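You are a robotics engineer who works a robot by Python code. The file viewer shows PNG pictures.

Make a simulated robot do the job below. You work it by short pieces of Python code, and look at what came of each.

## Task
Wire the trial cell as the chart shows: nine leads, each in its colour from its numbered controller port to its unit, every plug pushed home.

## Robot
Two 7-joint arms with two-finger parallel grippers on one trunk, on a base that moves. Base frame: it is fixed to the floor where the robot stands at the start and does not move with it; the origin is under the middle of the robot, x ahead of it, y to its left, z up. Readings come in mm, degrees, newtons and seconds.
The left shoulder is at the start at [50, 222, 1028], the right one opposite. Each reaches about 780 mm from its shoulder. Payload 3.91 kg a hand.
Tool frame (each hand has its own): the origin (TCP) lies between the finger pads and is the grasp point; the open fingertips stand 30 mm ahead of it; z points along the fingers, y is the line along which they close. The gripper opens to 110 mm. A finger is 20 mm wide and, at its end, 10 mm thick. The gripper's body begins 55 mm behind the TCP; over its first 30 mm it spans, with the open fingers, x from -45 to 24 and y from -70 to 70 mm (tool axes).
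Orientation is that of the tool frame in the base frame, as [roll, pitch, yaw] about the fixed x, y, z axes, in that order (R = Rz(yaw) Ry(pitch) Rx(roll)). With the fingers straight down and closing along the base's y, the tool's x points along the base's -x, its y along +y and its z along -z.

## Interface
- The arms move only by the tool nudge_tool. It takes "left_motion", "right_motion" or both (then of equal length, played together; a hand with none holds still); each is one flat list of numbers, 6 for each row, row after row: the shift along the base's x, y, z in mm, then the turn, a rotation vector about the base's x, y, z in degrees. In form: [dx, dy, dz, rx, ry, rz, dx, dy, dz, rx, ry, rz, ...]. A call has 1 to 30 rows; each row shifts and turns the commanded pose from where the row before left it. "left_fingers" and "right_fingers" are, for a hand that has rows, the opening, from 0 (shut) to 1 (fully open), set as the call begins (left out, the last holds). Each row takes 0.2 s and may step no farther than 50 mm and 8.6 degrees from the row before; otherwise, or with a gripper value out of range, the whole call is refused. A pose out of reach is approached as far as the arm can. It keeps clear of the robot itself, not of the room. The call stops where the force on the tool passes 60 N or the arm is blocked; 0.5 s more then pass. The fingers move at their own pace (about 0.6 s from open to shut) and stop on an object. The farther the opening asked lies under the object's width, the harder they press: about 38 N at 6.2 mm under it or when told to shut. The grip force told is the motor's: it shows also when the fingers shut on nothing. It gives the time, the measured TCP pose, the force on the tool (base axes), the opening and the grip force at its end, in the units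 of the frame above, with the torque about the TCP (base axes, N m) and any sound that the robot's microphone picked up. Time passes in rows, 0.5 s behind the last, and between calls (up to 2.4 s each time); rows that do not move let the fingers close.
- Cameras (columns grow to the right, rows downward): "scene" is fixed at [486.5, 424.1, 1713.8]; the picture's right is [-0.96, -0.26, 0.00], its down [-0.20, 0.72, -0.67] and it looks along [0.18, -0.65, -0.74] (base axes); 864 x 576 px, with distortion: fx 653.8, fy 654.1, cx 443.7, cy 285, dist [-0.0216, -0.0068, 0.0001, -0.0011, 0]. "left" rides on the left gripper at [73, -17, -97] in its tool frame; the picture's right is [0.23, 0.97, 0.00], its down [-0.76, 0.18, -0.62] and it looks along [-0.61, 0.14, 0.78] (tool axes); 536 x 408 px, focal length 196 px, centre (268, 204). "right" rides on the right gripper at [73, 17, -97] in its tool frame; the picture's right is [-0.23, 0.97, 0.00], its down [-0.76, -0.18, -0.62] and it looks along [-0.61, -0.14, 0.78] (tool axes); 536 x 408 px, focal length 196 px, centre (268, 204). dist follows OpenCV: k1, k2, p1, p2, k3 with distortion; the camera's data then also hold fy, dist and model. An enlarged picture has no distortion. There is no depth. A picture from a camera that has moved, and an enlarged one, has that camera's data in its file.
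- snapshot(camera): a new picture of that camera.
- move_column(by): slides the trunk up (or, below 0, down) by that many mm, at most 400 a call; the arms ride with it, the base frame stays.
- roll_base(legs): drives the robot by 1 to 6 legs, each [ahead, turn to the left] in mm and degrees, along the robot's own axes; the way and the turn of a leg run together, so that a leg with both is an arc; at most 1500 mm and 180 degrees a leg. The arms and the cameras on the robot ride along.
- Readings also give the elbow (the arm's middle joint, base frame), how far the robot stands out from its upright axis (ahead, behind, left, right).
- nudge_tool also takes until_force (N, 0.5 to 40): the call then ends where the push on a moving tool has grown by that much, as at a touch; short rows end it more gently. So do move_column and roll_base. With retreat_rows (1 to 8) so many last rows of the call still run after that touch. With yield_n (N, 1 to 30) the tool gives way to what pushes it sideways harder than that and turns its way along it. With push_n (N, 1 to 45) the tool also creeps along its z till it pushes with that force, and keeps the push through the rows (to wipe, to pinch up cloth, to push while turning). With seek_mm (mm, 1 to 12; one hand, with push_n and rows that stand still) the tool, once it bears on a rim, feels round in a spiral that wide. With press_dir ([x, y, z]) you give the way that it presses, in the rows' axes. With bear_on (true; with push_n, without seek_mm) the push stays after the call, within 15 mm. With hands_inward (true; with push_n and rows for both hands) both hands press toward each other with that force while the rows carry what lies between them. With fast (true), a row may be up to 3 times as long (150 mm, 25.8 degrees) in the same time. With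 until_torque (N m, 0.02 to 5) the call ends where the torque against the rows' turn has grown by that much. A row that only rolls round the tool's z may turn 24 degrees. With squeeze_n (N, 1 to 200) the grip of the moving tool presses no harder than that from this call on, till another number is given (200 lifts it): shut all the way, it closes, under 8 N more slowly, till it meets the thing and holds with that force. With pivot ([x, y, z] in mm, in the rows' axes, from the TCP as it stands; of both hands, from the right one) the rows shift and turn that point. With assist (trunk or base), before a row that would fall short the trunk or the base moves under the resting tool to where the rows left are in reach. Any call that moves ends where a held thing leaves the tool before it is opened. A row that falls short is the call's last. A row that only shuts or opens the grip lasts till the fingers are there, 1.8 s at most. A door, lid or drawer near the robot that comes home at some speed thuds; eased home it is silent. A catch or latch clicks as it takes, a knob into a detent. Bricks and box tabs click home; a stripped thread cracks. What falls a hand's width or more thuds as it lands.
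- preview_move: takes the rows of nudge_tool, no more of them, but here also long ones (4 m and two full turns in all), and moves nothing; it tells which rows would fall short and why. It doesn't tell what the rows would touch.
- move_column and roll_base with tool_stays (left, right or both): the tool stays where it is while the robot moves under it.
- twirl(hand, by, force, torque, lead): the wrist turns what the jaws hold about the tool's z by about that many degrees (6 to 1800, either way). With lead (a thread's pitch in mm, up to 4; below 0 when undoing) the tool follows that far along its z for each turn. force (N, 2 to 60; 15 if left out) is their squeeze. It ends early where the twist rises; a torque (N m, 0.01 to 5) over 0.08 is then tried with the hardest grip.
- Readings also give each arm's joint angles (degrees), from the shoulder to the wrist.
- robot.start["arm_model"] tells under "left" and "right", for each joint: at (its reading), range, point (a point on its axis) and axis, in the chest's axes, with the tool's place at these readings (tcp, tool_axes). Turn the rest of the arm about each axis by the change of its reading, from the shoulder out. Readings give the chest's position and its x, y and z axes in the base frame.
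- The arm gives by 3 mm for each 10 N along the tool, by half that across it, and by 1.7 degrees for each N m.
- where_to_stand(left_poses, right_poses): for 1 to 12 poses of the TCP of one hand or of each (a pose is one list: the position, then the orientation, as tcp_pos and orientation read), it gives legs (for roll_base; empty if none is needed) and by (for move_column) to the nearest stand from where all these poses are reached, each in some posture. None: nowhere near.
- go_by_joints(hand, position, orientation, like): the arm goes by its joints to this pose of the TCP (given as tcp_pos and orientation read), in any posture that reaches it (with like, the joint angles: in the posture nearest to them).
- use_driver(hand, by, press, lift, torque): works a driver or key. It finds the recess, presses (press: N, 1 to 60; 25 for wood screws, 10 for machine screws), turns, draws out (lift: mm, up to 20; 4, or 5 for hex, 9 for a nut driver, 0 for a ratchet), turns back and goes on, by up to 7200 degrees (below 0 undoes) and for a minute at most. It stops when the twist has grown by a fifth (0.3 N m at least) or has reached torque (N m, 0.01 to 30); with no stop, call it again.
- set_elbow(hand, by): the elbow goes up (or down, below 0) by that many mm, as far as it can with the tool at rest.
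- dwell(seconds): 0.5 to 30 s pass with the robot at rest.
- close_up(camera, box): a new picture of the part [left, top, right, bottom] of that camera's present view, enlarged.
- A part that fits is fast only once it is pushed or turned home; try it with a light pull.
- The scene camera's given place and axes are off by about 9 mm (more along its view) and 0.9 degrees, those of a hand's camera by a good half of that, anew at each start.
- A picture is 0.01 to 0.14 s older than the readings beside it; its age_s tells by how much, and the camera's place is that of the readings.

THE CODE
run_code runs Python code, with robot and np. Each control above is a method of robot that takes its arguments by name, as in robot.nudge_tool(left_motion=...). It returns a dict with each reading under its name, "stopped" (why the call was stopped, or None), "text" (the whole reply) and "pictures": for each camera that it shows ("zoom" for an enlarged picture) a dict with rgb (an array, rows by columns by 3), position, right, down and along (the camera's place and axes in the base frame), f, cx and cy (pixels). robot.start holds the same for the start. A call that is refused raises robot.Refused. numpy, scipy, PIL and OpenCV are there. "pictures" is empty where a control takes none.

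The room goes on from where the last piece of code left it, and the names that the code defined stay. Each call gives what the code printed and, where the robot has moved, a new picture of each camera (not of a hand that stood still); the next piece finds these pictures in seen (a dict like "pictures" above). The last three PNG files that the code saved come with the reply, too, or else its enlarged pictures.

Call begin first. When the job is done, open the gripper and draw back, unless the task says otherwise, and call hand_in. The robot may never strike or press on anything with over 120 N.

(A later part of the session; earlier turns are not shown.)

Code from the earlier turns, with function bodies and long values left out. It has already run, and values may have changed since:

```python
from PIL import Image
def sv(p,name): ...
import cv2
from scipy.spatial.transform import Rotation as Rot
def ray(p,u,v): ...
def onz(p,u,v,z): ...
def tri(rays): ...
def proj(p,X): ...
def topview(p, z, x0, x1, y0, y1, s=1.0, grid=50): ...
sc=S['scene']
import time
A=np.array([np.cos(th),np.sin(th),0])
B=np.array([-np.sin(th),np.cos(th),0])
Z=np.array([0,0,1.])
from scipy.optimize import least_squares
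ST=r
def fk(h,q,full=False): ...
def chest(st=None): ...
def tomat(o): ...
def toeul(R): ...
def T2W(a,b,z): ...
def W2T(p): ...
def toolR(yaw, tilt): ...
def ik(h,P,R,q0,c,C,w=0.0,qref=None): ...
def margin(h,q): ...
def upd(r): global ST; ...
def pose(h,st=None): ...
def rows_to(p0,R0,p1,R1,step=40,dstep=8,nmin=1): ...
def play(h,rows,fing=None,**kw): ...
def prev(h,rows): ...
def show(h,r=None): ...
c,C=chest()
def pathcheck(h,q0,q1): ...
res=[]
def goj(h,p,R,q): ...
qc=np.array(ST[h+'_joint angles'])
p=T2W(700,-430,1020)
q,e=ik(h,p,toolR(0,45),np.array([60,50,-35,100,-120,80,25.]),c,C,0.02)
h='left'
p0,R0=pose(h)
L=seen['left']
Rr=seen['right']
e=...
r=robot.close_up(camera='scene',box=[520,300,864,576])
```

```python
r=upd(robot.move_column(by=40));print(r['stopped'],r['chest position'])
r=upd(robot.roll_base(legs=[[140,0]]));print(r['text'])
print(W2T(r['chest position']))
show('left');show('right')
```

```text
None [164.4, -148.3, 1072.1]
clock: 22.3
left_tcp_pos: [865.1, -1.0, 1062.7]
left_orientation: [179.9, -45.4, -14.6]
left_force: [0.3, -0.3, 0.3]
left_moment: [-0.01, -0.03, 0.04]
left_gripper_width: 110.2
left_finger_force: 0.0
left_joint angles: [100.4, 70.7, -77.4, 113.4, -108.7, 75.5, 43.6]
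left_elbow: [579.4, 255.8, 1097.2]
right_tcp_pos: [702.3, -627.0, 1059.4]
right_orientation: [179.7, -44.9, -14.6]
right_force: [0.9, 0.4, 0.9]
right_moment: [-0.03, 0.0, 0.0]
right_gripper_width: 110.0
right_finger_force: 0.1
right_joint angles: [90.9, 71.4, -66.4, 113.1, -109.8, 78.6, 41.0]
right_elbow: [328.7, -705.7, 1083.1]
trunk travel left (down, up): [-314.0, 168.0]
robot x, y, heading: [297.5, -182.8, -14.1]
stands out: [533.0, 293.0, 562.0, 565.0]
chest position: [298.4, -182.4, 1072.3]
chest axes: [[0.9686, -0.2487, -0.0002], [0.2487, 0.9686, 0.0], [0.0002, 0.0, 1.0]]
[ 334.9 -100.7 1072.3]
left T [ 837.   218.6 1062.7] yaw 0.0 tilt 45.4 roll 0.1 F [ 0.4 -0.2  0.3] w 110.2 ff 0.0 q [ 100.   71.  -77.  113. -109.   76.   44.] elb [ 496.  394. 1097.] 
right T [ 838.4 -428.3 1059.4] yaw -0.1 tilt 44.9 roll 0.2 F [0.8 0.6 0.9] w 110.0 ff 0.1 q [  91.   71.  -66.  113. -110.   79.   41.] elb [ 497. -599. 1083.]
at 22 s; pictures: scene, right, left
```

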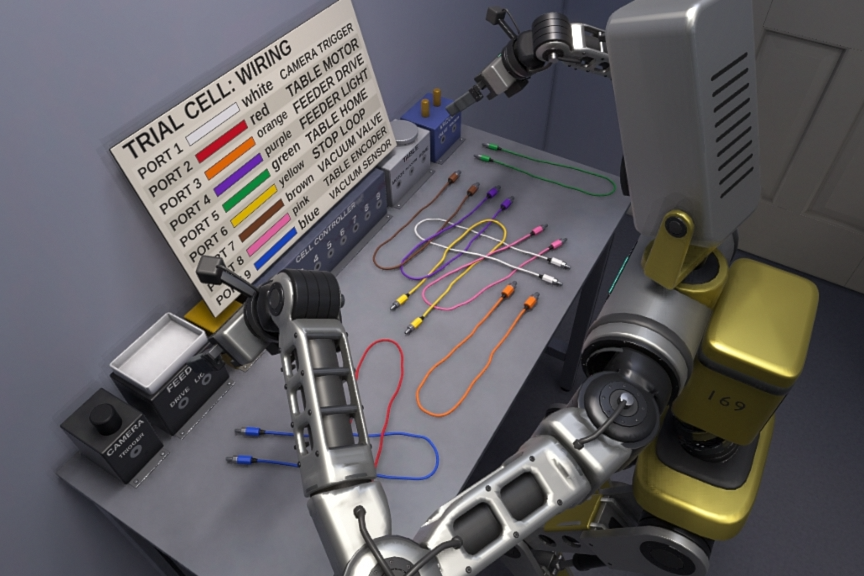

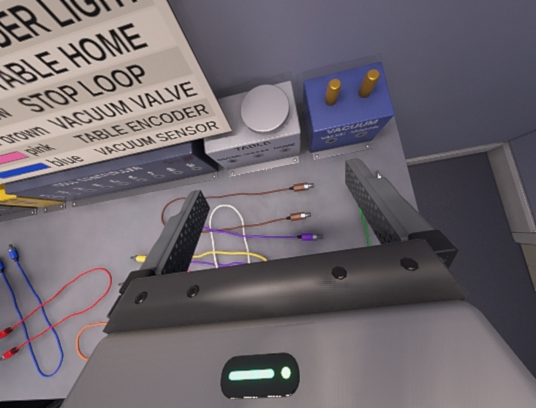

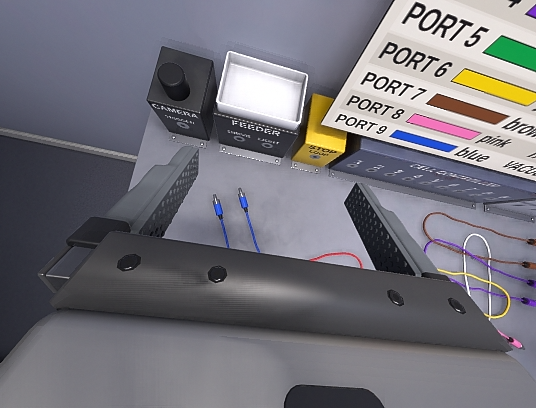

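```python
def mv(h,a,b,z,yaw=0,tilt=45,fing=None,step=40,dstep=8,tail=0,**kw):
    p0,R0=pose(h)
    rows=rows_to(p0,R0,T2W(a,b,z),toolR(yaw,tilt),step,dstep)+[[0]*6]*tail
    return play(h,rows,fing,**kw)
def ona(p,u,v,a):
    o,d=ray(p,u,v);return o+d*(a-o@A)/(d@A)
suv=dict(cam=(136,451),fd=(183,402),fl=(208,379),stop=(245,340),p1=(274.5,310),p2=(289.5,295),p3=(303.5,280.5),p4=(317.5,266.5),p5=(330.5,253),p6=(343,240.5),p7=(355.5,227.5),p8=(367.5,215.5),p9=(379,204),tm=(398.7,184),te=(411.5,171.5),th=(423.7,158.7),vv=(443,139.3),vs=(454,128))
SK={k:W2T(ona(sc,*uv,978)) for k,uv in suv.items()}
for k,v in SK.items():print(k,v)
mv('left',800,150,920,0,60);show('left')
mv('right',800,-330,920,0,60);show('right')
```

```text
cam [978.  364.4 848.6]
fd [978.  269.3 849.9]
fl [978.  216.7 844.9]
stop [978.  128.8 846.8]
p1 [978.   53.4 846.3]
p2 [978.   12.9 845.5]
p3 [978.  -26.8 845.8]
p4 [978.  -67.8 845. ]
p5 [ 978.  -107.6  845.4]
p6 [ 978.  -147.2  844.7]
p7 [ 978.  -188.5  845.2]
p8 [ 978.  -229.4  844.5]
p9 [ 978.  -270.1  843.8]
tm [ 978.  -343.6  843.4]
te [ 978.  -393.9  841.8]
th [ 978.  -444.1  842.6]
vv [ 978.  -527.9  841.6]
vs [ 978.  -578.4  841.7]
left T [801.  149.3 917.1] yaw -0.3 tilt 59.9 roll 0.3 F [ 0.8 -0.4 -0.1] w 110.2 ff 0.1 q [  75.   72.  -88.  135. -161.   64.   81.] elb [ 488.  398. 1043.] 
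right T [ 796.  -327.4  920.1] yaw -0.0 tilt 60.0 roll -0.0 F [-0.5  0.3  0.7] w 110.0 ff 0.0 q [  66.   67.  -78.  137. -162.   72.   80.] elb [ 509. -589. 1022.]
at 25 s; pictures: scene, right, left
```

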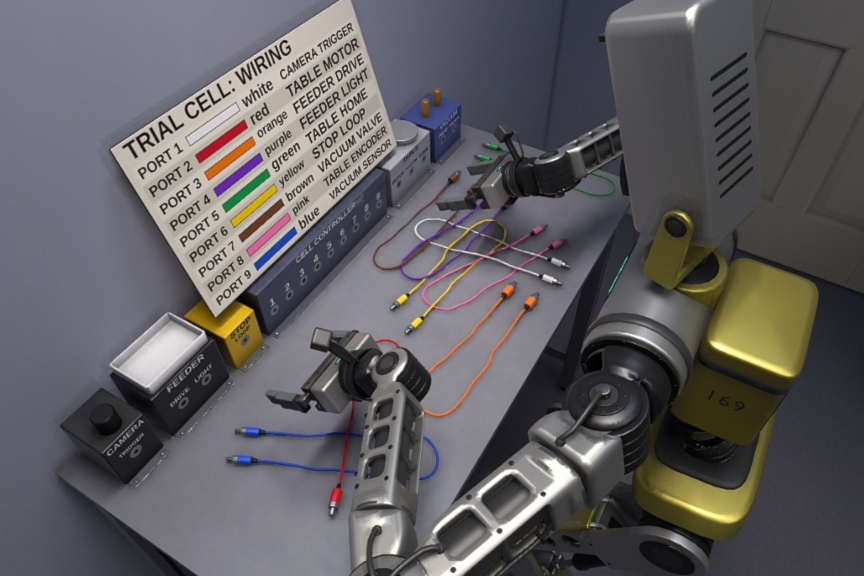

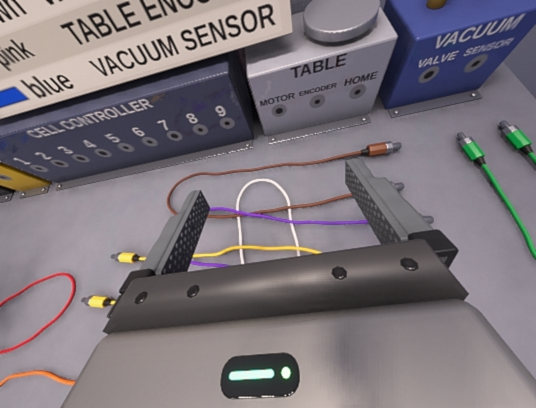

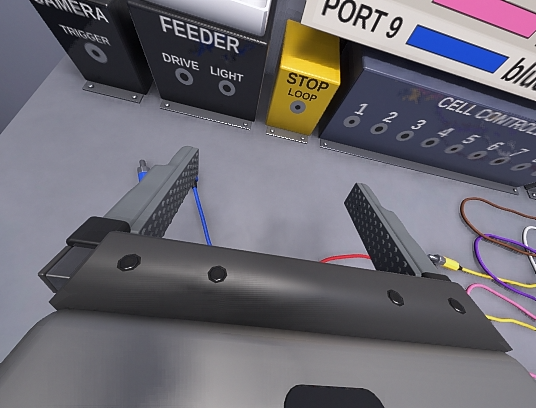

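```python
def zoomat(cam,X,half_mm=25,base=None,minpx=None):
    base=base or robot.snapshot(camera=cam)['pictures'][cam]
    uv=proj(base,X);d=(X-base['position'])@base['along']
    if d<10: return None
    H,W=base['rgb'].shape[:2]
    hh=max(half_mm*base['f']/d,H/12.);hw=hh*W/H
    if not(4<uv[0]<W-4 and 4<uv[1]<H-4): return None
    hh=min(hh,H/2);hw=min(hw,W/2)
    u=np.clip(uv[0],hw,W-hw);v=np.clip(uv[1],hh,H-hh)
    return robot.close_up(camera=cam,box=[float(u-hw),float(v-hh),float(u+hw),float(v+hh)])['pictures']['zoom']
def rect(p,X0,e1,e2,w,hh,s):
    # image of the plane through X0; columns along e1, rows along -e2
    us=(np.arange(int(2*w*s)+1)/s-w);vs=(hh-np.arange(int(2*hh*s)+1)/s)
    U,V=np.meshgrid(us,vs)
    d=X0+U[...,None]*e1+V[...,None]*e2-p['position']
    al=d@p['along'];x=d@p['right']/al;y=d@p['down']/al
    if p.get('dist') is not None:
        k1,k2,p1,p2,k3=p['dist'];r2=x*x+y*y;q=1+k1*r2+k2*r2**2
        x,y=x*q+2*p1*x*y+p2*(r2+2*x*x), y*q+p1*(r2+2*y*y)+2*p2*x*y
    u=p['cx']+p['f']*x-0.5;v=p['cy']+p.get('fy',p['f'])*y-0.5
    u[al<=0]=-10
    return cv2.remap(np.asarray(p['rgb']).astype(np.uint8),u.astype(np.float32),v.astype(np.float32),cv2.INTER_LINEAR)
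def montage(ims,ncol,name,labels=None):
    H=max(i.shape[0] for i in ims);W=max(i.shape[1] for i in ims);nr=(len(ims)+ncol-1)//ncol
    M=np.zeros((nr*H,ncol*W,3),np.uint8)
    for k,i in enumerate(ims):
        i=np.ascontiguousarray(i).copy()
        if labels: cv2.putText(i,str(labels[k]),(3,14),0,0.5,(0,255,255),1)
        M[k//ncol*H:k//ncol*H+i.shape[0],k%ncol*W:k%ncol*W+i.shape[1]]=i
    Image.fromarray(M).save(name)
t0=time.time()
ims=[];lb=[]
for h in ['left','right']:
    rs=robot.snapshot(camera=h);base=rs['pictures'][h]
    print(rs.keys())
    p,R=pose(h);print(h,R.T@(base['position']-p),np.round(R.T@np.column_stack([base['right'],base['down'],base['along']])*1000))
    for k,v in SK.items():
        z=zoomat(h,T2W(*v),25,base)
        if z is None: continue
        ims.append(rect(z,T2W(*v),-B,Z,22,22,4));lb.append(h[0]+k)
print({a:(b if a!='rgb' else b.shape) for a,b in z.items()})
print(time.time()-t0)
montage(ims,7,'a.png',lb)
```

```text
dict_keys(['stopped', 'text', 'taken', 'pictures'])
left [ 73.1 -15.9 -97.4] [[ 228. -762. -607.]
 [ 974.  179.  141.]
 [   1. -623.  782.]]
dict_keys(['stopped', 'text', 'taken', 'pictures'])
right [ 74.9  16.5 -96.8] [[-228. -762. -606.]
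 [ 974. -179. -141.]
 [  -1. -622.  783.]]
{'position': array([ 637.8, -523. , 1033.4]), 'right': array([-0.4, -0.9, -0.2]), 'down': array([-0.8,  0.4, -0.3]), 'along': array([ 0.4,  0. , -0.9]), 'f': 1178.7, 'cx': -971.3, 'cy': 1161.6, 'age_s': 0.094, 'rgb': (408, 536, 3)}
15.406090259552002
at 25 s; pictures: a.png
```

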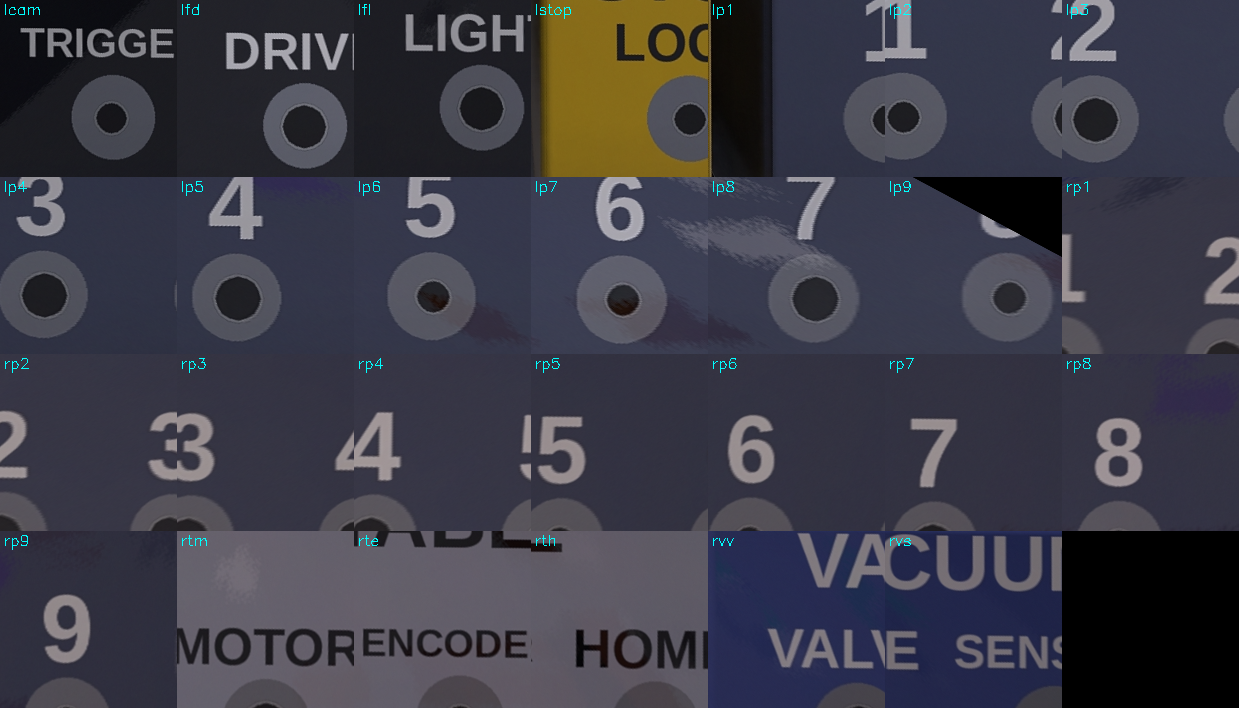

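```python
L2=seen['left'];R2=seen['right']
print('p1',W2T(tri([ray(L2,353,122),ray(R2,20,174),ray(L,377,86)])[0]))
print('p4',W2T(tri([ray(L2,430,143),ray(R2,80,158)])[0]))
print('p7',W2T(tri([ray(L2,499,161),ray(R2,174,136)])[0]),W2T(tri([ray(L2,520,167),ray(R2,174,136)])[0]))
print('cam',W2T(tri([ray(L2,95,53),ray(L,194,32)])[0]))
print('vs',W2T(tri([ray(R2,476,63),ray(Rr,349,44)])[0]))
def findring(im,s,R0=10.3,search=None):
    g=cv2.GaussianBlur(im.astype(np.float32),(0,0),0.25*s).mean(2)
    gx=cv2.Sobel(g,cv2.CV_32F,1,0,ksize=3);gy=cv2.Sobel(g,cv2.CV_32F,0,1,ksize=3)
    m=np.hypot(gx,gy);k=np.minimum(m,12)/(m+1e-6);gx*=k;gy*=k
    best=None
    n=int(8*s);yy,xx=np.mgrid[-n:n+1,-n:n+1];rr=np.hypot(xx,yy)+1e-6
    for rad in np.arange(3.25,6.6,0.25):
        w=np.exp(-((rr/s-rad)/0.3)**2);w/=w.sum()
        sc_=cv2.filter2D(gx,-1,(w*xx/rr).astype(np.float32))+cv2.filter2D(gy,-1,(w*yy/rr).astype(np.float32))
        if search is not None:
            Y,X=np.mgrid[:g.shape[0],:g.shape[1]]
            sc_[np.hypot(X-(g.shape[1]-1)/2,Y-(g.shape[0]-1)/2)>search*s]=-99
        i=np.unravel_index(np.argmax(sc_),sc_.shape)
        if best is None or sc_[i]>best[0]: best=(sc_[i],i[1],i[0],rad)
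    _,u,v,rad=best
    # refine: edge points along rays, circle fit
    from scipy.ndimage import map_coordinates as mc
    for it in range(2):
        an=np.linspace(0,2*np.pi,48,endpoint=False);rs=np.linspace(rad-1,rad+1,41)*s
        pr=mc(g,[v+np.outer(np.sin(an),rs),u+np.outer(np.cos(an),rs)],order=1)
        d=np.gradient(pr,axis=1);re=rs[np.argmax(d,1)]
        px=u+re*np.cos(an);py=v+re*np.sin(an)
        f=least_squares(lambda x:np.hypot(px-x[0],py-x[1])-x[2],[u,v,rad*s],loss='soft_l1',f_scale=0.2*s)
        u,v,rad=f.x[0],f.x[1],f.x[2]/s
    return u,v,rad,best[0]
```

```text
p1 [947.7  45.2 862.3]
p4 [943.2 -63.2 860.9]
p7 [ 954.4 -197.5  849.3] [ 939.5 -208.   862.3]
cam [974.1 355.2 845.8]
vs [ 956.8 -576.9  832.3]
at 25 s; pictures: none, as the robot has not moved
```

```python
l_uv=dict(cam=(95,53),fd=(184,76),fl=(227,87),stop=(298,107),p1=(353,122),p2=(380,129),p3=(406,136),p4=(430,143),p5=(454,149),p6=(477,155),p7=(499,161),p8=(520,167))
r_uv=dict(p1=(40,169),p2=(59,164),p3=(80,158),p4=(103,153),p5=(125,147),p6=(149,142),p7=(174,136),p8=(200,129),p9=(228,123),tm=(279,111),te=(317,101),th=(358,91),vv=(429,74),vs=(476,63))
G={'left':{k:W2T(ona(L2,*uv,958)) for k,uv in l_uv.items()},'right':{k:W2T(ona(R2,*uv,958)) for k,uv in r_uv.items()}}
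for h in G:
    print(h,{k:np.round(v[1:]).tolist() for k,v in G[h].items()})
OBS=[]  # views
def camR(p): 
    M=np.column_stack([p['right'],p['down'],p['along']]);U,_,Vt=np.linalg.svd(M);return U@Vt
CAL={'left':np.zeros(6),'right':np.zeros(6),'scene':np.zeros(6)}
def fix(p,h):
    Rc=camR(p);x=CAL[h];q=dict(p)
    Rn=Rc@Rot.from_rotvec(x[3:],degrees=True).as_matrix()
    q['position']=np.array(p['position'],float)+Rc@x[:3];q['right'],q['down'],q['along']=Rn.T
    return q
def survey(h,keys,guess,search=15,store=True,maxang=68):
    base=robot.snapshot(camera=h)['pictures'][h];bf=fix(base,h)
    v={'h':h,'pos':np.array(base['position'],float),'R':camR(base),'obs':{}};ims=[];lb=[]
    for k in keys:
        X=T2W(*guess[k]);d=X-bf['position']
        if np.degrees(np.arccos(d@A/np.linalg.norm(d)))>maxang: continue
        uv=proj(bf,X)
        if h!='scene' and (uv[1]>200 or uv[1]<8 or uv[0]<10 or uv[0]>526): continue
        z=zoomat(h,X,30,bf)
        if z is None: continue
        zf=fix(z,h)
        im=rect(zf,X,-B,Z,26,26,4)
        u,w,rad,score=findring(im,4,search=search)
        Xh=X+(u/4-26)*(-B)+(26-w/4)*Z
        dc=camR(zf).T@(Xh-zf['position']);dc/=np.linalg.norm(dc)
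        ok=score>6.5
        if ok: v['obs'][k]=(dc,rad,score,W2T(Xh))
        cv2.circle(im,(int(round(u)),int(round(w))),int(rad*4),(0,255,0) if ok else (255,0,0),1)
        ims.append(im);lb.append('%s%s %.1f %.1f'%(h[0],k,rad,score))
    if store: OBS.append(v)
    return v,ims,lb
IM=[];LB=[]
for h in ['left','right']:
    v,ims,lb=survey(h,G[h].keys(),G[h]);IM+=ims;LB+=lb
montage(IM,7,'a.png',LB)
```

```text
left {'cam': [342.0, 858.0], 'fd': [251.0, 858.0], 'fl': [203.0, 859.0], 'stop': [116.0, 857.0], 'p1': [41.0, 856.0], 'p2': [2.0, 856.0], 'p3': [-38.0, 855.0], 'p4': [-77.0, 854.0], 'p5': [-117.0, 854.0], 'p6': [-157.0, 854.0], 'p7': [-197.0, 854.0], 'p8': [-238.0, 853.0]}
right {'p1': [40.0, 840.0], 'p2': [3.0, 840.0], 'p3': [-37.0, 841.0], 'p4': [-76.0, 840.0], 'p5': [-115.0, 841.0], 'p6': [-153.0, 839.0], 'p7': [-192.0, 838.0], 'p8': [-232.0, 839.0], 'p9': [-273.0, 837.0], 'tm': [-343.0, 836.0], 'te': [-393.0, 837.0], 'th': [-444.0, 836.0], 'vv': [-526.0, 835.0], 'vs': [-576.0, 834.0]}
at 25 s; pictures: a.png
```

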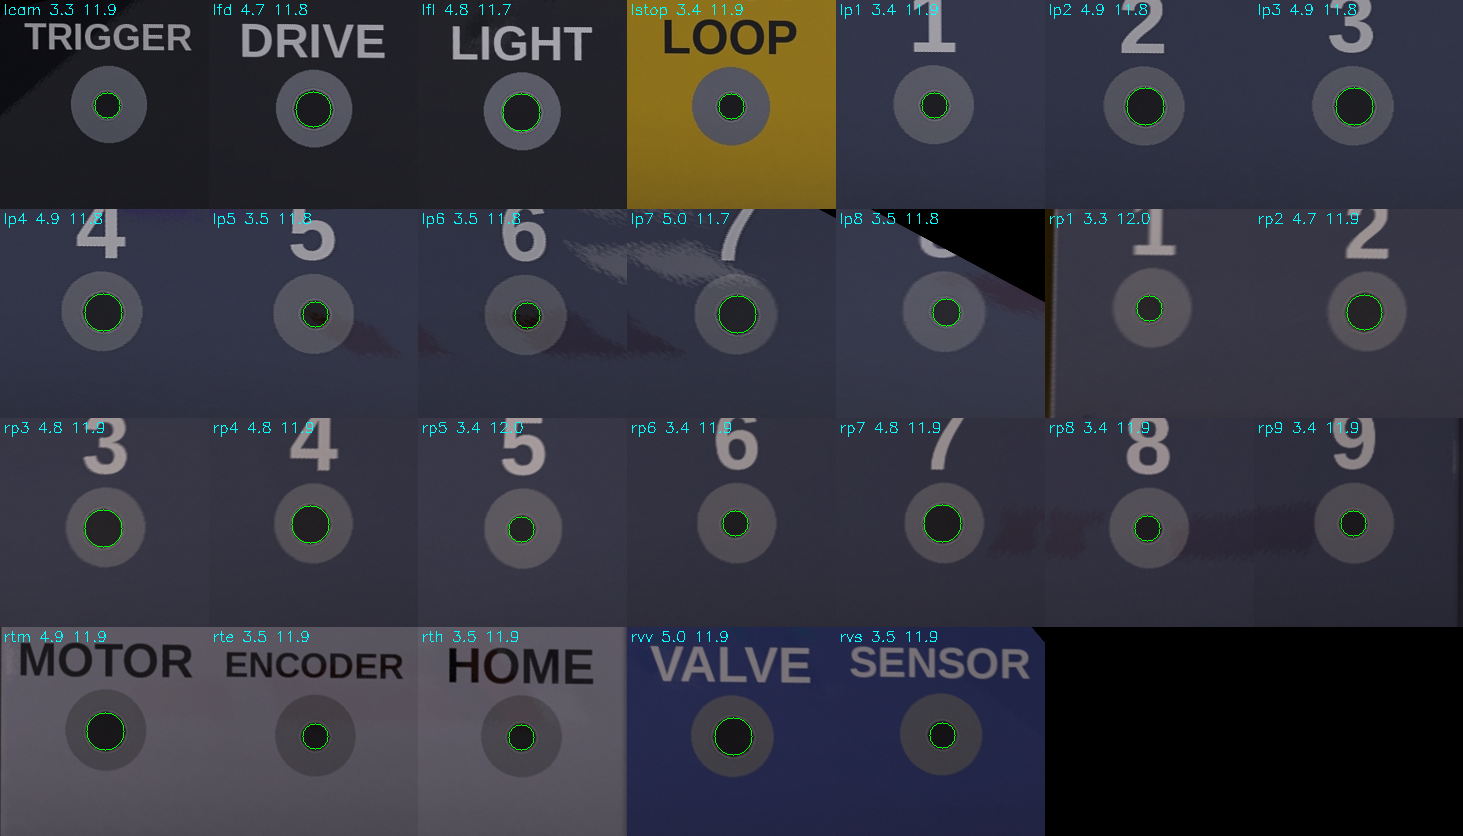

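```python
for k in SK:
    G['left'].setdefault(k,SK[k]+np.array([-20,-5,10]));G['right'].setdefault(k,SK[k]+np.array([-20,-5,-6]))
IM=[];LB=[]
def run_survey(h,poses):
    for ps in poses:
        r=mv(h,*ps,tail=3);show(h)
        if r['stopped']: break
        v,ims,lb=survey(h,list(SK),G[h],search=17,maxang=62)
        print('  ',[(k,np.round(o[3][1:]-G[h][k][1:]).tolist()) for k,o in v['obs'].items()],len(ims))
run_survey('left',[(850,260,910,0,50),(850,300,905,25,45),(855,180,900,-25,45),(865,50,895,0,45),(850,-40,910,-20,50),(800,60,990,25,45),(800,230,900,-35,50),(860,0,900,20,40)])
```

```text
left T [850.3 261.5 912.9] yaw 0.1 tilt 50.1 roll 0.1 F [-0.1  0.3 -0.3] w 110.2 ff 0.0 q [  78.   79.  -86.  114. -132.   46.   52.] elb [ 457.  412. 1062.] 
   [('cam', [4.0, 5.0]), ('fd', [6.0, 4.0]), ('fl', [7.0, 3.0]), ('stop', [8.0, 4.0])] 4
left T [849.2 299.8 904. ] yaw 25.1 tilt 44.9 roll -0.1 F [ 0.1 -0.4 -0.6] w 110.2 ff 0.0 q [  78.   73.  -84.  110. -138.   68.   72.] elb [ 487.  399. 1060.] 
   [('cam', [5.0, 9.0]), ('fd', [10.0, 8.0]), ('fl', [12.0, 7.0])] 3
left T [856.3 178.2 899.3] yaw -25.1 tilt 45.2 roll 0.0 F [-0.4  0.3 -0.5] w 110.2 ff 0.1 q [  80.   71.  -87.  109. -109.   42.   20.] elb [ 498.  397. 1057.] 
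   [('fd', [4.0, -3.0]), ('fl', [4.0, -4.0]), ('stop', [8.0, 14.0])] 3
left T [865.   50.  895.1] yaw 0.1 tilt 44.9 roll -0.0 F [-0.4 -0.3  0.1] w 110.2 ff 0.1 q [  78.   43.  -86.  113. -142.   75.   75.] elb [ 611.  315. 1031.] 
   [('stop', [-4.0, 5.0]), ('p1', [1.0, 5.0]), ('p2', [2.0, 5.0]), ('p3', [4.0, 4.0])] 4
left T [849.5 -38.8 909.7] yaw -19.9 tilt 50.1 roll -0.1 F [ 0.2 -0.4 -0.1] w 110.2 ff 0.1 q [  79.   37.  -86.  115. -144.   66.   66.] elb [ 629.  288. 1028.] 
   [('stop', [-5.0, 0.0]), ('p1', [-1.0, -0.0]), ('p2', [-0.0, -1.0]), ('p3', [0.0, -1.0]), ('p4', [0.0, -1.0]), ('p5', [0.0, -2.0]), ('p6', [-0.0, -2.0])] 7
left T [799.3  61.  991.4] yaw 24.8 tilt 44.9 roll -0.0 F [ 0.4 -0.1 -0.6] w 110.2 ff 0.0 q [  92.   37.  -82.  122. -129.  108.   99.] elb [ 630.  285. 1093.] 
   [('fd', [-8.0, 10.0]), ('fl', [-6.0, 9.0]), ('stop', [-3.0, 10.0]), ('p1', [1.0, 10.0]), ('p2', [2.0, 9.0]), ('p3', [3.0, 9.0]), ('p4', [4.0, 10.0]), ('p5', [5.0, 9.0])] 8
left T [798.4 228.8 899.5] yaw -35.0 tilt 50.1 roll 0.0 F [ 0.2 -0.3  0.3] w 110.2 ff 0.1 q [ 77.  88. -87. 113. -81.  32. -18.] elb [ 411.  420. 1068.] 
   [('cam', [9.0, -2.0]), ('fd', [8.0, -3.0]), ('fl', [7.0, -4.0]), ('stop', [6.0, -3.0]), ('p1', [6.0, -3.0]), ('p2', [4.0, -3.0])] 6
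left T [859.2   0.  898.5] yaw 20.2 tilt 39.6 roll -0.1 F [-0.4  0.1  0.3] w 110.2 ff 0.1 q [  82.   25.  -86.  102. -137.   96.   93.] elb [ 658.  233. 1035.] 
   [('stop', [-9.0, 10.0]), ('p1', [-2.0, 10.0]), ('p2', [0.0, 10.0]), ('p3', [3.0, 10.0]), ('p4', [5.0, 10.0])] 5
at 40 s; pictures: scene, left, 144_zoom.png, 145_zoom.png, 146_zoom.png
```

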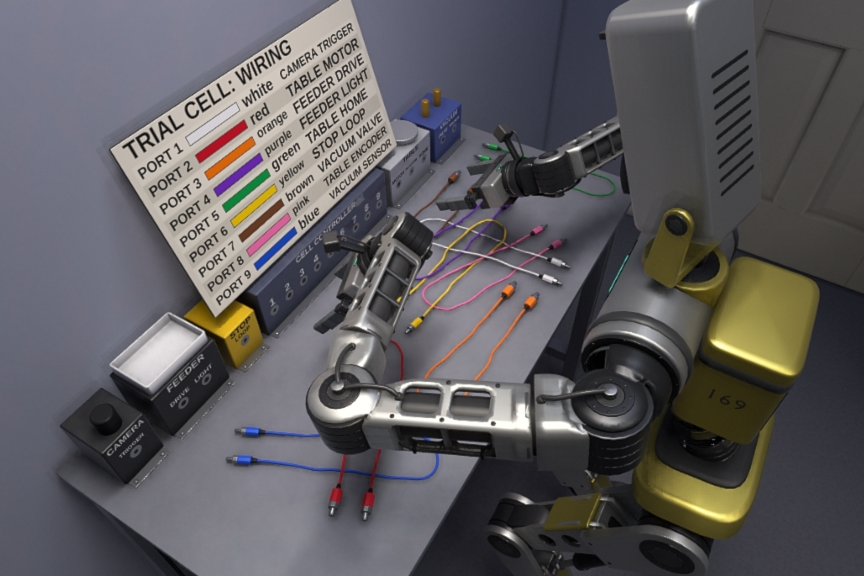

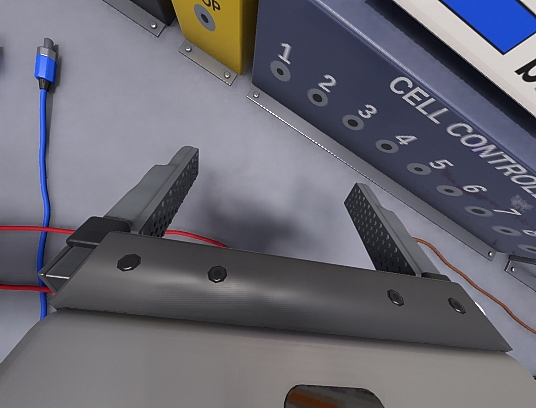

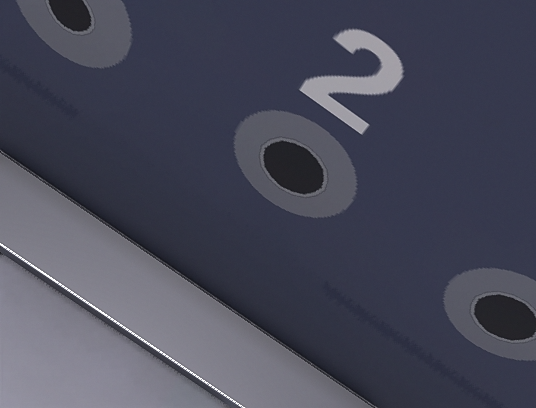

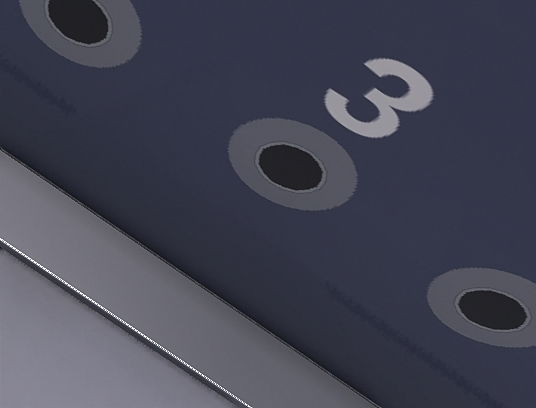

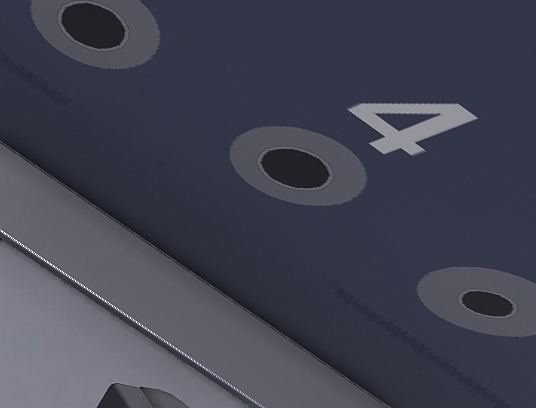

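```python
mv('left',780,330,960,0,45);show('left')
run_survey('right',[(850,-470,910,0,50),(850,-510,905,-25,45),(855,-390,900,25,45),(865,-260,895,0,45),(850,-130,910,20,50),(800,-270,990,-25,45),(800,-440,900,35,50),(860,-200,900,-20,40)])
mv('right',780,-540,960,0,45);show('right')
v,ims,lb=survey('scene',list(SK),SK,search=10,maxang=80)
print(v['obs'].keys())
montage(ims,7,'a.png',lb)
```

```text
left T [783.3 327.6 960.4] yaw -0.1 tilt 45.2 roll 0.4 F [-0.5 -1.5 -0.3] w 110.2 ff 0.0 q [  83.   95.  -79.  118. -107.   52.   28.] elb [ 375.  419. 1075.] 
right T [ 847.9 -469.8  910.5] yaw -0.0 tilt 49.9 roll -0.1 F [ 1.2 -1.   0.6] w 110.0 ff 0.0 q [  69.   81.  -74.  114. -130.   48.   48.] elb [ 454. -613. 1052.] 
   [('tm', [-8.0, 15.0]), ('te', [1.0, -5.0]), ('th', [1.0, -5.0]), ('vv', [-1.0, -6.0]), ('vs', [-2.0, -5.0])] 5
right T [ 851.6 -508.9  903.7] yaw -25.3 tilt 45.0 roll 0.0 F [ 0.4  0.3 -0.1] w 110.0 ff 0.0 q [  74.   74.  -77.  110. -136.   69.   69.] elb [ 483. -603. 1046.] 
   [('te', [5.0, -4.0]), ('th', [9.0, 14.0]), ('vv', [2.0, -5.0]), ('vs', [1.0, -5.0])] 4
right T [ 854.  -388.7  900.5] yaw 25.4 tilt 45.5 roll 0.1 F [ 0.5 -1.1  0.5] w 110.0 ff 0.0 q [  73.   73.  -76.  110. -107.   44.   16.] elb [ 487. -602. 1042.] 
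   [('tm', [5.0, 16.0]), ('te', [-4.0, -5.0]), ('th', [-4.0, -5.0])] 3
right T [ 866.  -262.1  896.3] yaw -0.3 tilt 44.6 roll -0.1 F [ 0.4  0.  -0.5] w 110.0 ff 0.0 q [  72.   45.  -77.  114. -143.   78.   70.] elb [ 601. -519. 1010.] 
   [('p7', [1.0, -1.0]), ('p8', [2.0, -3.0]), ('p9', [2.0, -2.0]), ('tm', [-1.0, -2.0])] 4
right T [ 848.3 -127.8  908.1] yaw 20.2 tilt 50.0 roll 0.3 F [0.2 0.1 0.4] w 110.0 ff 0.0 q [  75.   31.  -81.  113. -146.   72.   65.] elb [ 646. -458. 1003.] 
   [('p3', [1.0, -2.0]), ('p4', [1.0, -2.0]), ('p5', [1.0, -3.0]), ('p6', [-0.0, -2.0]), ('p7', [-0.0, -2.0]), ('p8', [0.0, -4.0]), ('p9', [0.0, -3.0])] 7
right T [ 801.  -273.6  990.3] yaw -25.2 tilt 44.9 roll -0.3 F [-0.4 -0.3  0.6] w 110.0 ff 0.1 q [  94.   40.  -82.  123. -127.  108.   99.] elb [ 627. -499. 1088.] 
   [('p5', [8.0, -3.0]), ('p6', [6.0, -2.0]), ('p7', [5.0, -3.0]), ('p8', [6.0, -4.0]), ('p9', [6.0, -4.0]), ('tm', [-6.0, 14.0]), ('te', [1.0, -6.0]), ('th', [6.0, 12.0])] 8
right T [ 799.2 -442.1  900.9] yaw 34.9 tilt 50.2 roll -0.1 F [ 0.   0.3 -0.4] w 110.0 ff 0.0 q [ 78.  89. -87. 112. -78.  33. -21.] elb [ 414. -618. 1068.] 
   [('p8', [-2.0, -3.0]), ('p9', [-1.0, -2.0]), ('tm', [-3.0, -2.0]), ('te', [-3.0, -3.0]), ('th', [2.0, 15.0]), ('vv', [-4.0, -2.0]), ('vs', [-4.0, -2.0])] 7
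right T [ 863.7 -194.   898.6] yaw -19.7 tilt 39.9 roll 0.5 F [0.1 0.4 0.5] w 110.0 ff 0.0 q [  84.   25.  -88.  102. -135.   96.   94.] elb [ 662. -429. 1042.] 
   [('p6', [4.0, -3.0]), ('p7', [3.0, -3.0]), ('p8', [3.0, -5.0]), ('p9', [2.0, -4.0])] 4
right T [ 776.2 -544.1  960. ] yaw 0.0 tilt 45.2 roll -0.2 F [ 0.5  0.2 -1.2] w 110.0 ff 0.1 q [  83.   98.  -79.  117. -104.   51.   25.] elb [ 365. -623. 1077.] 
dict_keys(['cam', 'fd', 'fl', 'stop', 'p1', 'p2', 'p3', 'p4', 'p5', 'p6', 'p7', 'p8', 'p9', 'tm', 'te', 'th', 'vv', 'vs'])
at 60 s; pictures: scene, right, left, a.png
```

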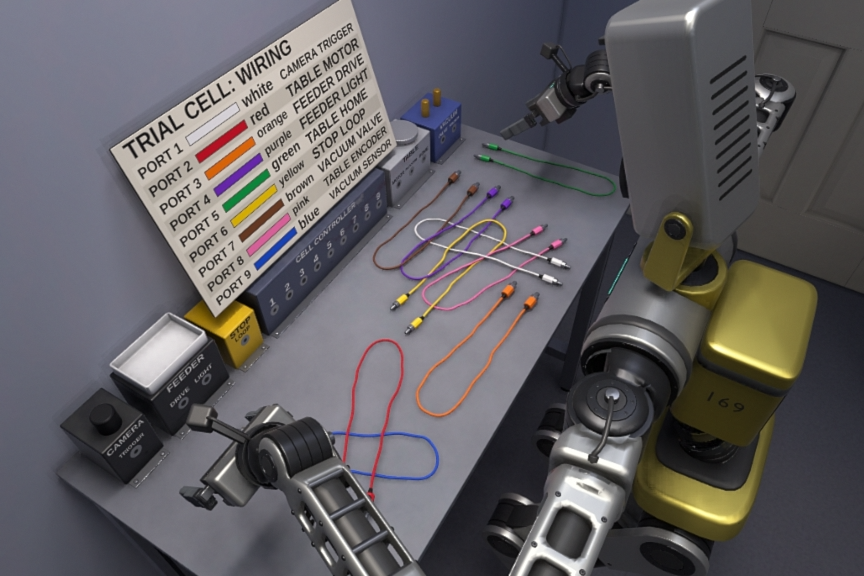

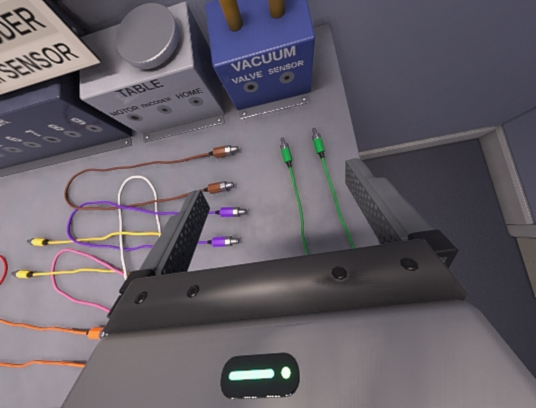

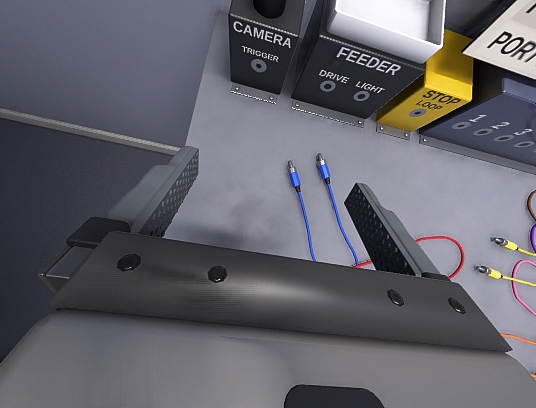

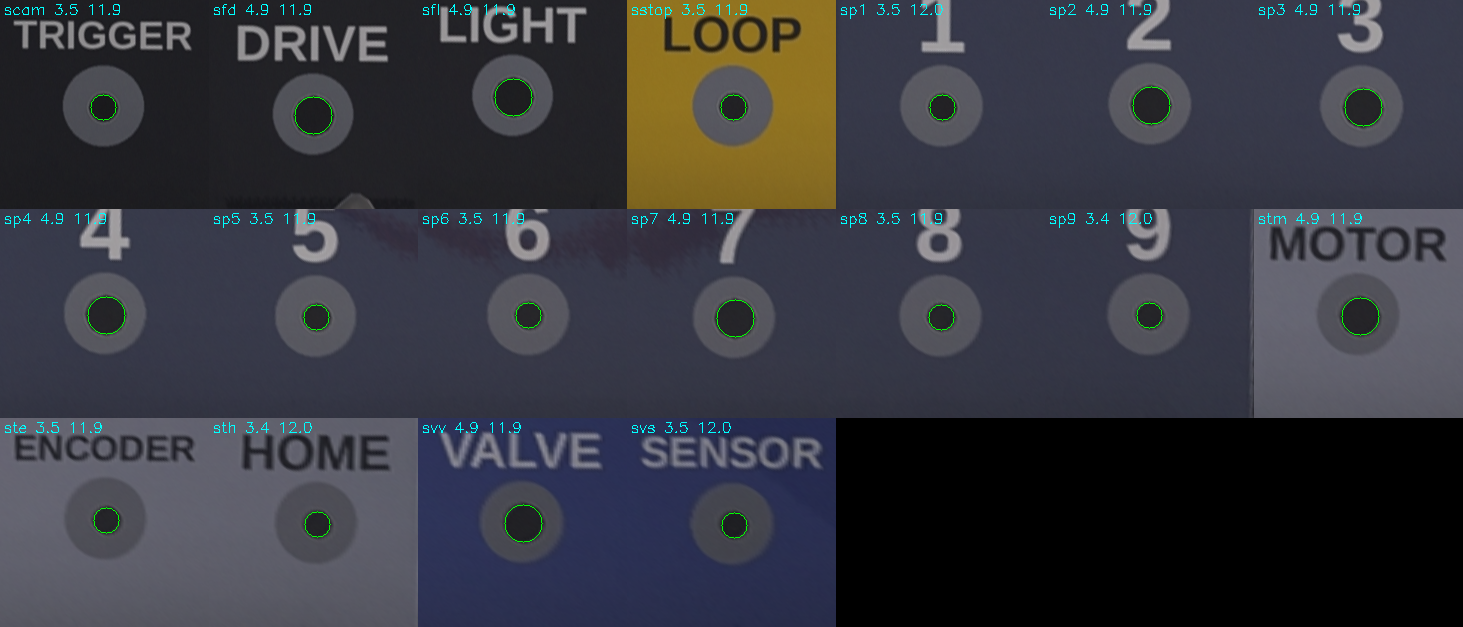

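```python
for v in OBS:
    for k in list(v['obs']):
        o=v['obs'][k]
        if v['h']!='scene' and o[3][2]-G[v['h']][k][2]>11.5: del v['obs'][k]
keys=list(SK)
def BA(X0,planar=False,verbose=True):
    nv=len(OBS);hs=['left','right','scene']
    def unpack(x):
        return x[:54].reshape(18,3),x[54:72].reshape(3,6),x[72:].reshape(nv,6)
    def f(x,det=False):
        X,cal,dv=unpack(x);res=[];Xw=X[:,:1]*A+X[:,1:2]*B+X[:,2:]*Z;dd=[]
        for i,v in enumerate(OBS):
            cc=cal[hs.index(v['h'])]
            Rn=Rot.from_rotvec(dv[i,3:],degrees=True).as_matrix()@v['R']@Rot.from_rotvec(cc[3:],degrees=True).as_matrix()
            pos=v['pos']+v['R']@cc[:3]+dv[i,:3]
            for k,o in v['obs'].items():
                d=Rn.T@(Xw[keys.index(k)]-pos);e=np.cross(o[0],d)
                res.append(e/0.15);dd.append((i,k,np.linalg.norm(e)))
        res.append((dv[:,:3]/0.8).ravel());res.append((dv[:,3:]/0.15).ravel())
        res.append((cal[:,:3]/8).ravel());res.append((cal[:,3:]/0.8).ravel())
        if planar:
            Mx=np.c_[np.ones(18),X[:,1]]
            res.append((X[:,0]-Mx@np.linalg.lstsq(Mx,X[:,0],rcond=None)[0])/0.1);res.append((X[:,2]-X[:,2].mean())/0.1)
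        return dd if det else np.concatenate(res)
    x0=np.r_[np.array([X0[k] for k in keys]).ravel(),CAL['left'],CAL['right'],CAL['scene'],np.zeros(nv*6)]
    s=least_squares(f,x0,loss='soft_l1',f_scale=2,max_nfev=40)
    X,cal,dv=unpack(s.x);dd=f(s.x,True)
    if verbose:
        with np.printoptions(precision=2):
            print(X);print(cal);print('dv rms',dv.std(0));print('res',np.median([d[2] for d in dd]),sorted(dd,key=lambda d:-d[2])[:5]);print(dv)
    return X,cal,dv
X,cal,dv=BA({k:np.array([965,SK[k][1],845]) for k in SK})
```

```text
[[ 964.78  362.92  845.97]
 [ 964.59  267.67  845.98]
 [ 964.96  217.55  845.41]
 [ 964.43  127.5   846.01]
 [ 965.12   51.88  844.99]
 [ 965.16   11.63  844.88]
 [ 965.08  -28.55  844.93]
 [ 965.06  -68.74  844.87]
 [ 965.19 -108.84  844.76]
 [ 965.2  -148.86  844.68]
 [ 965.18 -188.99  844.67]
 [ 965.18 -229.15  844.61]
 [ 965.17 -269.47  844.62]
 [ 965.14 -343.12  844.47]
 [ 965.4  -393.46  844.2 ]
 [ 965.12 -443.84  844.4 ]
 [ 965.17 -526.52  844.27]
 [ 965.23 -577.14  844.13]]
[[-5.7  -1.6   1.63 -0.35 -1.   -1.04]
 [-0.92  0.31 -4.46  2.24 -0.24 -0.85]
 [-0.11  0.37 -0.95 -0.07  0.46 -0.45]]
dv rms [0.58 0.56 0.6  0.36 0.35 0.19]
res 0.13770617362516635 [(1, 'vs', np.float64(1.0061222731925468)), (1, 'vv', np.float64(0.9155178448483775)), (16, 'vv', np.float64(0.8730442710611683)), (14, 'p9', np.float64(0.7789292852089699)), (16, 'vs', np.float64(0.7240883042090099))]
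[[ 0.53  2.33  0.04 -0.06  0.02 -0.28]
 [-0.92  0.14  0.45  0.16  0.44 -0.08]
 [-0.32  0.68  0.1   0.18  0.33 -0.01]
 [-0.62  0.61  0.42  0.48  0.26  0.07]
 [ 0.17  0.12 -0.01  0.04 -0.09  0.08]
 [-0.06  0.5   0.    0.2   0.06  0.24]
 [ 0.79 -0.2  -0.88 -0.26 -0.04  0.05]
 [ 1.05  0.34 -1.06 -0.02 -0.2  -0.09]
 [-0.51  0.65  0.24 -0.49  0.68 -0.23]
 [ 0.81  0.33 -1.13  0.22 -0.04  0.08]
 [-0.14 -0.18  0.76 -0.3  -0.48 -0.14]
 [ 0.23 -0.38  0.37 -0.12 -0.81 -0.45]
 [ 0.33 -0.15  0.28 -0.18 -0.59  0.09]
 [ 0.09  0.21  0.23  0.1  -0.12  0.03]
 [-1.    0.54  1.36 -0.08  0.12  0.48]
 [-0.59  0.11  0.61  0.42  0.12 -0.12]
 [ 0.73  0.21 -0.36 -1.12 -0.06  0.12]
 [ 0.3   0.34  0.09  0.42 -0.33  0.04]
 [-0.12  0.8   0.4  -0.01  0.09  0.01]]
at 60 s; pictures: none, as the robot has not moved
```

```python
X,cal,dv=BA({k:X[i] for i,k in enumerate(keys)},planar=True,verbose=False)
for i,h in enumerate(['left','right','scene']): CAL[h]=cal[i].copy()
SK={k:X[i].copy() for i,k in enumerate(keys)}
with np.printoptions(precision=2): print(X,cal)
def scene_tiles(boxes):
    return [fix(robot.close_up(camera='scene',box=b)['pictures']['zoom'],'scene') for b in boxes]
def ortho(ps,a0,a1,b0,b1,z=804,s=1.3,grid=50):
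    X0=T2W((a0+a1)/2,(b0+b1)/2,z);out=None
    for p in ps:
        im=rect(p,X0,-B,A,(b1-b0)/2,(a1-a0)/2,s)
        q=dict(p);q['rgb']=np.full_like(p['rgb'],255)
        m=rect(q,X0,-B,A,(b1-b0)/2,(a1-a0)/2,s)[...,0]>254
        if out is None: out=im
        else: out[m]=im[m]
    H,W=out.shape[:2]
    if grid:
        ov=out.copy()
        for g in range(int(np.ceil(a0/grid))*grid,int(a1),grid): r=int(round((a1-g)*s));cv2.line(ov,(0,r),(W,r),(255,255,255),1)
        for g in range(int(np.ceil(b0/grid))*grid,int(b1),grid): c=int(round((b1-g)*s));cv2.line(ov,(c,0),(c,H),(255,255,255),1)
        out=cv2.addWeighted(out,0.85,ov,0.15,0)
        for g in range(int(np.ceil(a0/grid))*grid,int(a1),grid): cv2.putText(out,str(g),(2,int((a1-g)*s)-2),0,0.4,(0,255,255),1)
        for g in range(int(np.ceil(b0/grid))*grid,int(b1),grid): cv2.putText(out,str(g),(int((b1-g)*s)+2,H-4),0,0.4,(0,255,255),1)
    return out
BOX=[[40,330,409,576],[300,330,600,530],[200,200,500,400],[350,110,650,310]]
def overview(name='a.png'):
    ps=[fix(robot.snapshot(camera='scene')['pictures']['scene'],'scene')]+scene_tiles(BOX)
    Image.fromarray(ortho(ps,520,1020,-680,460,804,1.3)).save(name)
r=mv('left',640,520,1000,0,30);show('left')
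overview()
```

```text
[[ 966.    361.3   845.49]
 [ 965.83  266.28  845.2 ]
 [ 965.84  216.21  844.89]
 [ 965.48  126.16  845.12]
 [ 965.41   50.99  844.8 ]
 [ 965.3    10.85  844.79]
 [ 965.19  -29.26  844.8 ]
 [ 965.08  -69.36  844.79]
 [ 965.05 -109.44  844.78]
 [ 964.95 -149.49  844.76]
 [ 964.85 -189.57  844.74]
 [ 964.76 -229.64  844.74]
 [ 964.65 -269.77  844.76]
 [ 964.47 -343.04  844.72]
 [ 964.41 -393.24  844.61]
 [ 964.27 -443.47  844.66]
 [ 964.09 -525.85  844.6 ]
 [ 964.01 -576.2   844.49]] [[-7.18 -1.33  3.67 -0.07 -0.56 -0.68]
 [-2.51 -3.78 -6.08  1.17  0.02 -0.6 ]
 [ 0.22 -0.1  -0.03 -0.11  0.49 -0.4 ]]
left T [634.9 520.9 999.8] yaw -0.3 tilt 30.1 roll -0.1 F [0.3 0.5 0. ] w 110.2 ff 0.0 q [ 84. 112. -69.  90. -77.  78. -21.] elb [ 289.  406. 1084.]
at 62 s; pictures: scene, left, a.png
```

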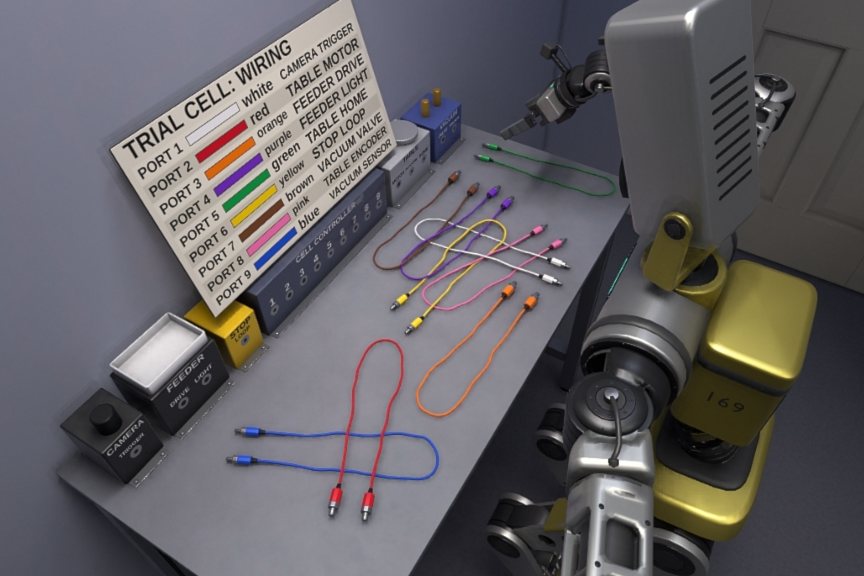

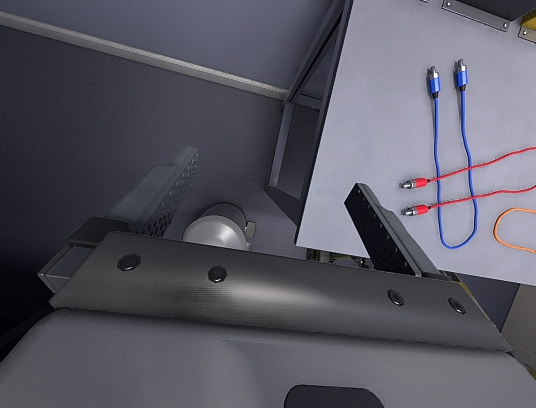

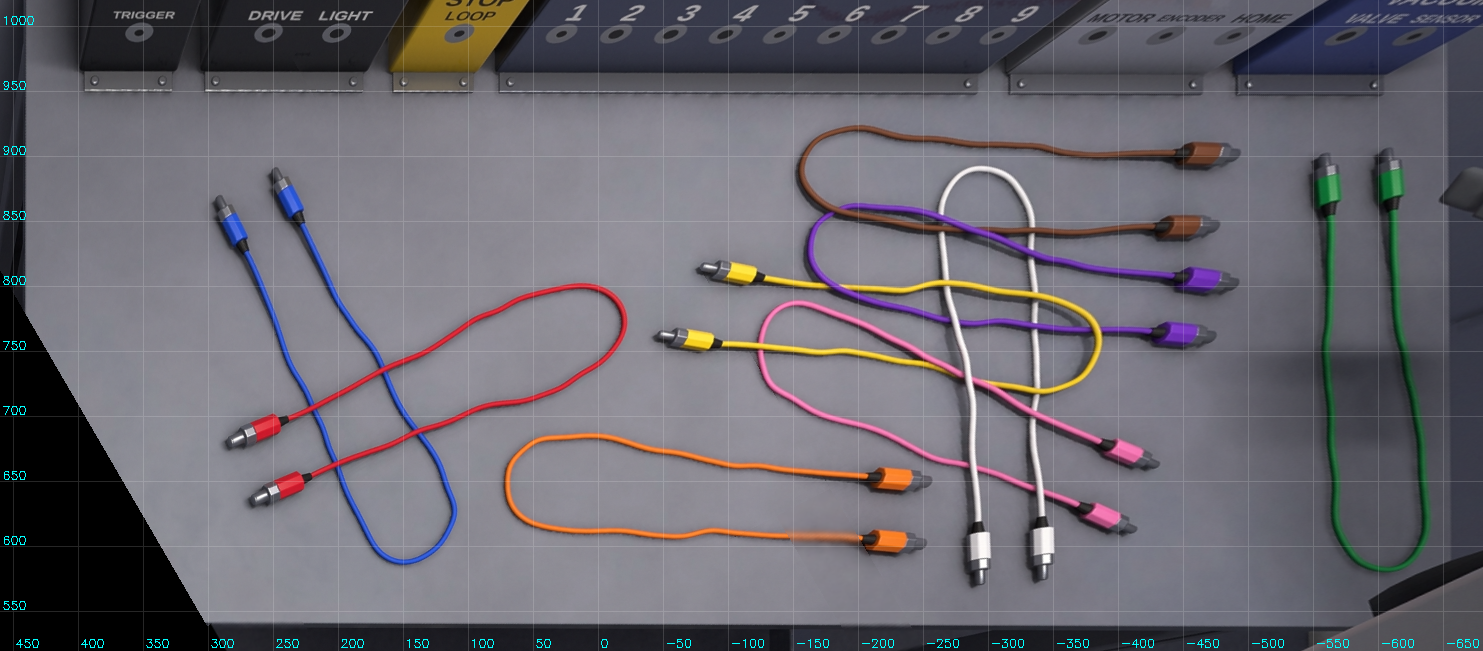

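```python
ps=scene_tiles([[385,205,529,301],[385,230,529,326]])
Image.fromarray(ortho(ps,630,920,-420,-100,805,3.5)).save('a.png')
sv(ps[0],'b.png')
```

```text
at 62 s; pictures: a.png, b.png
```

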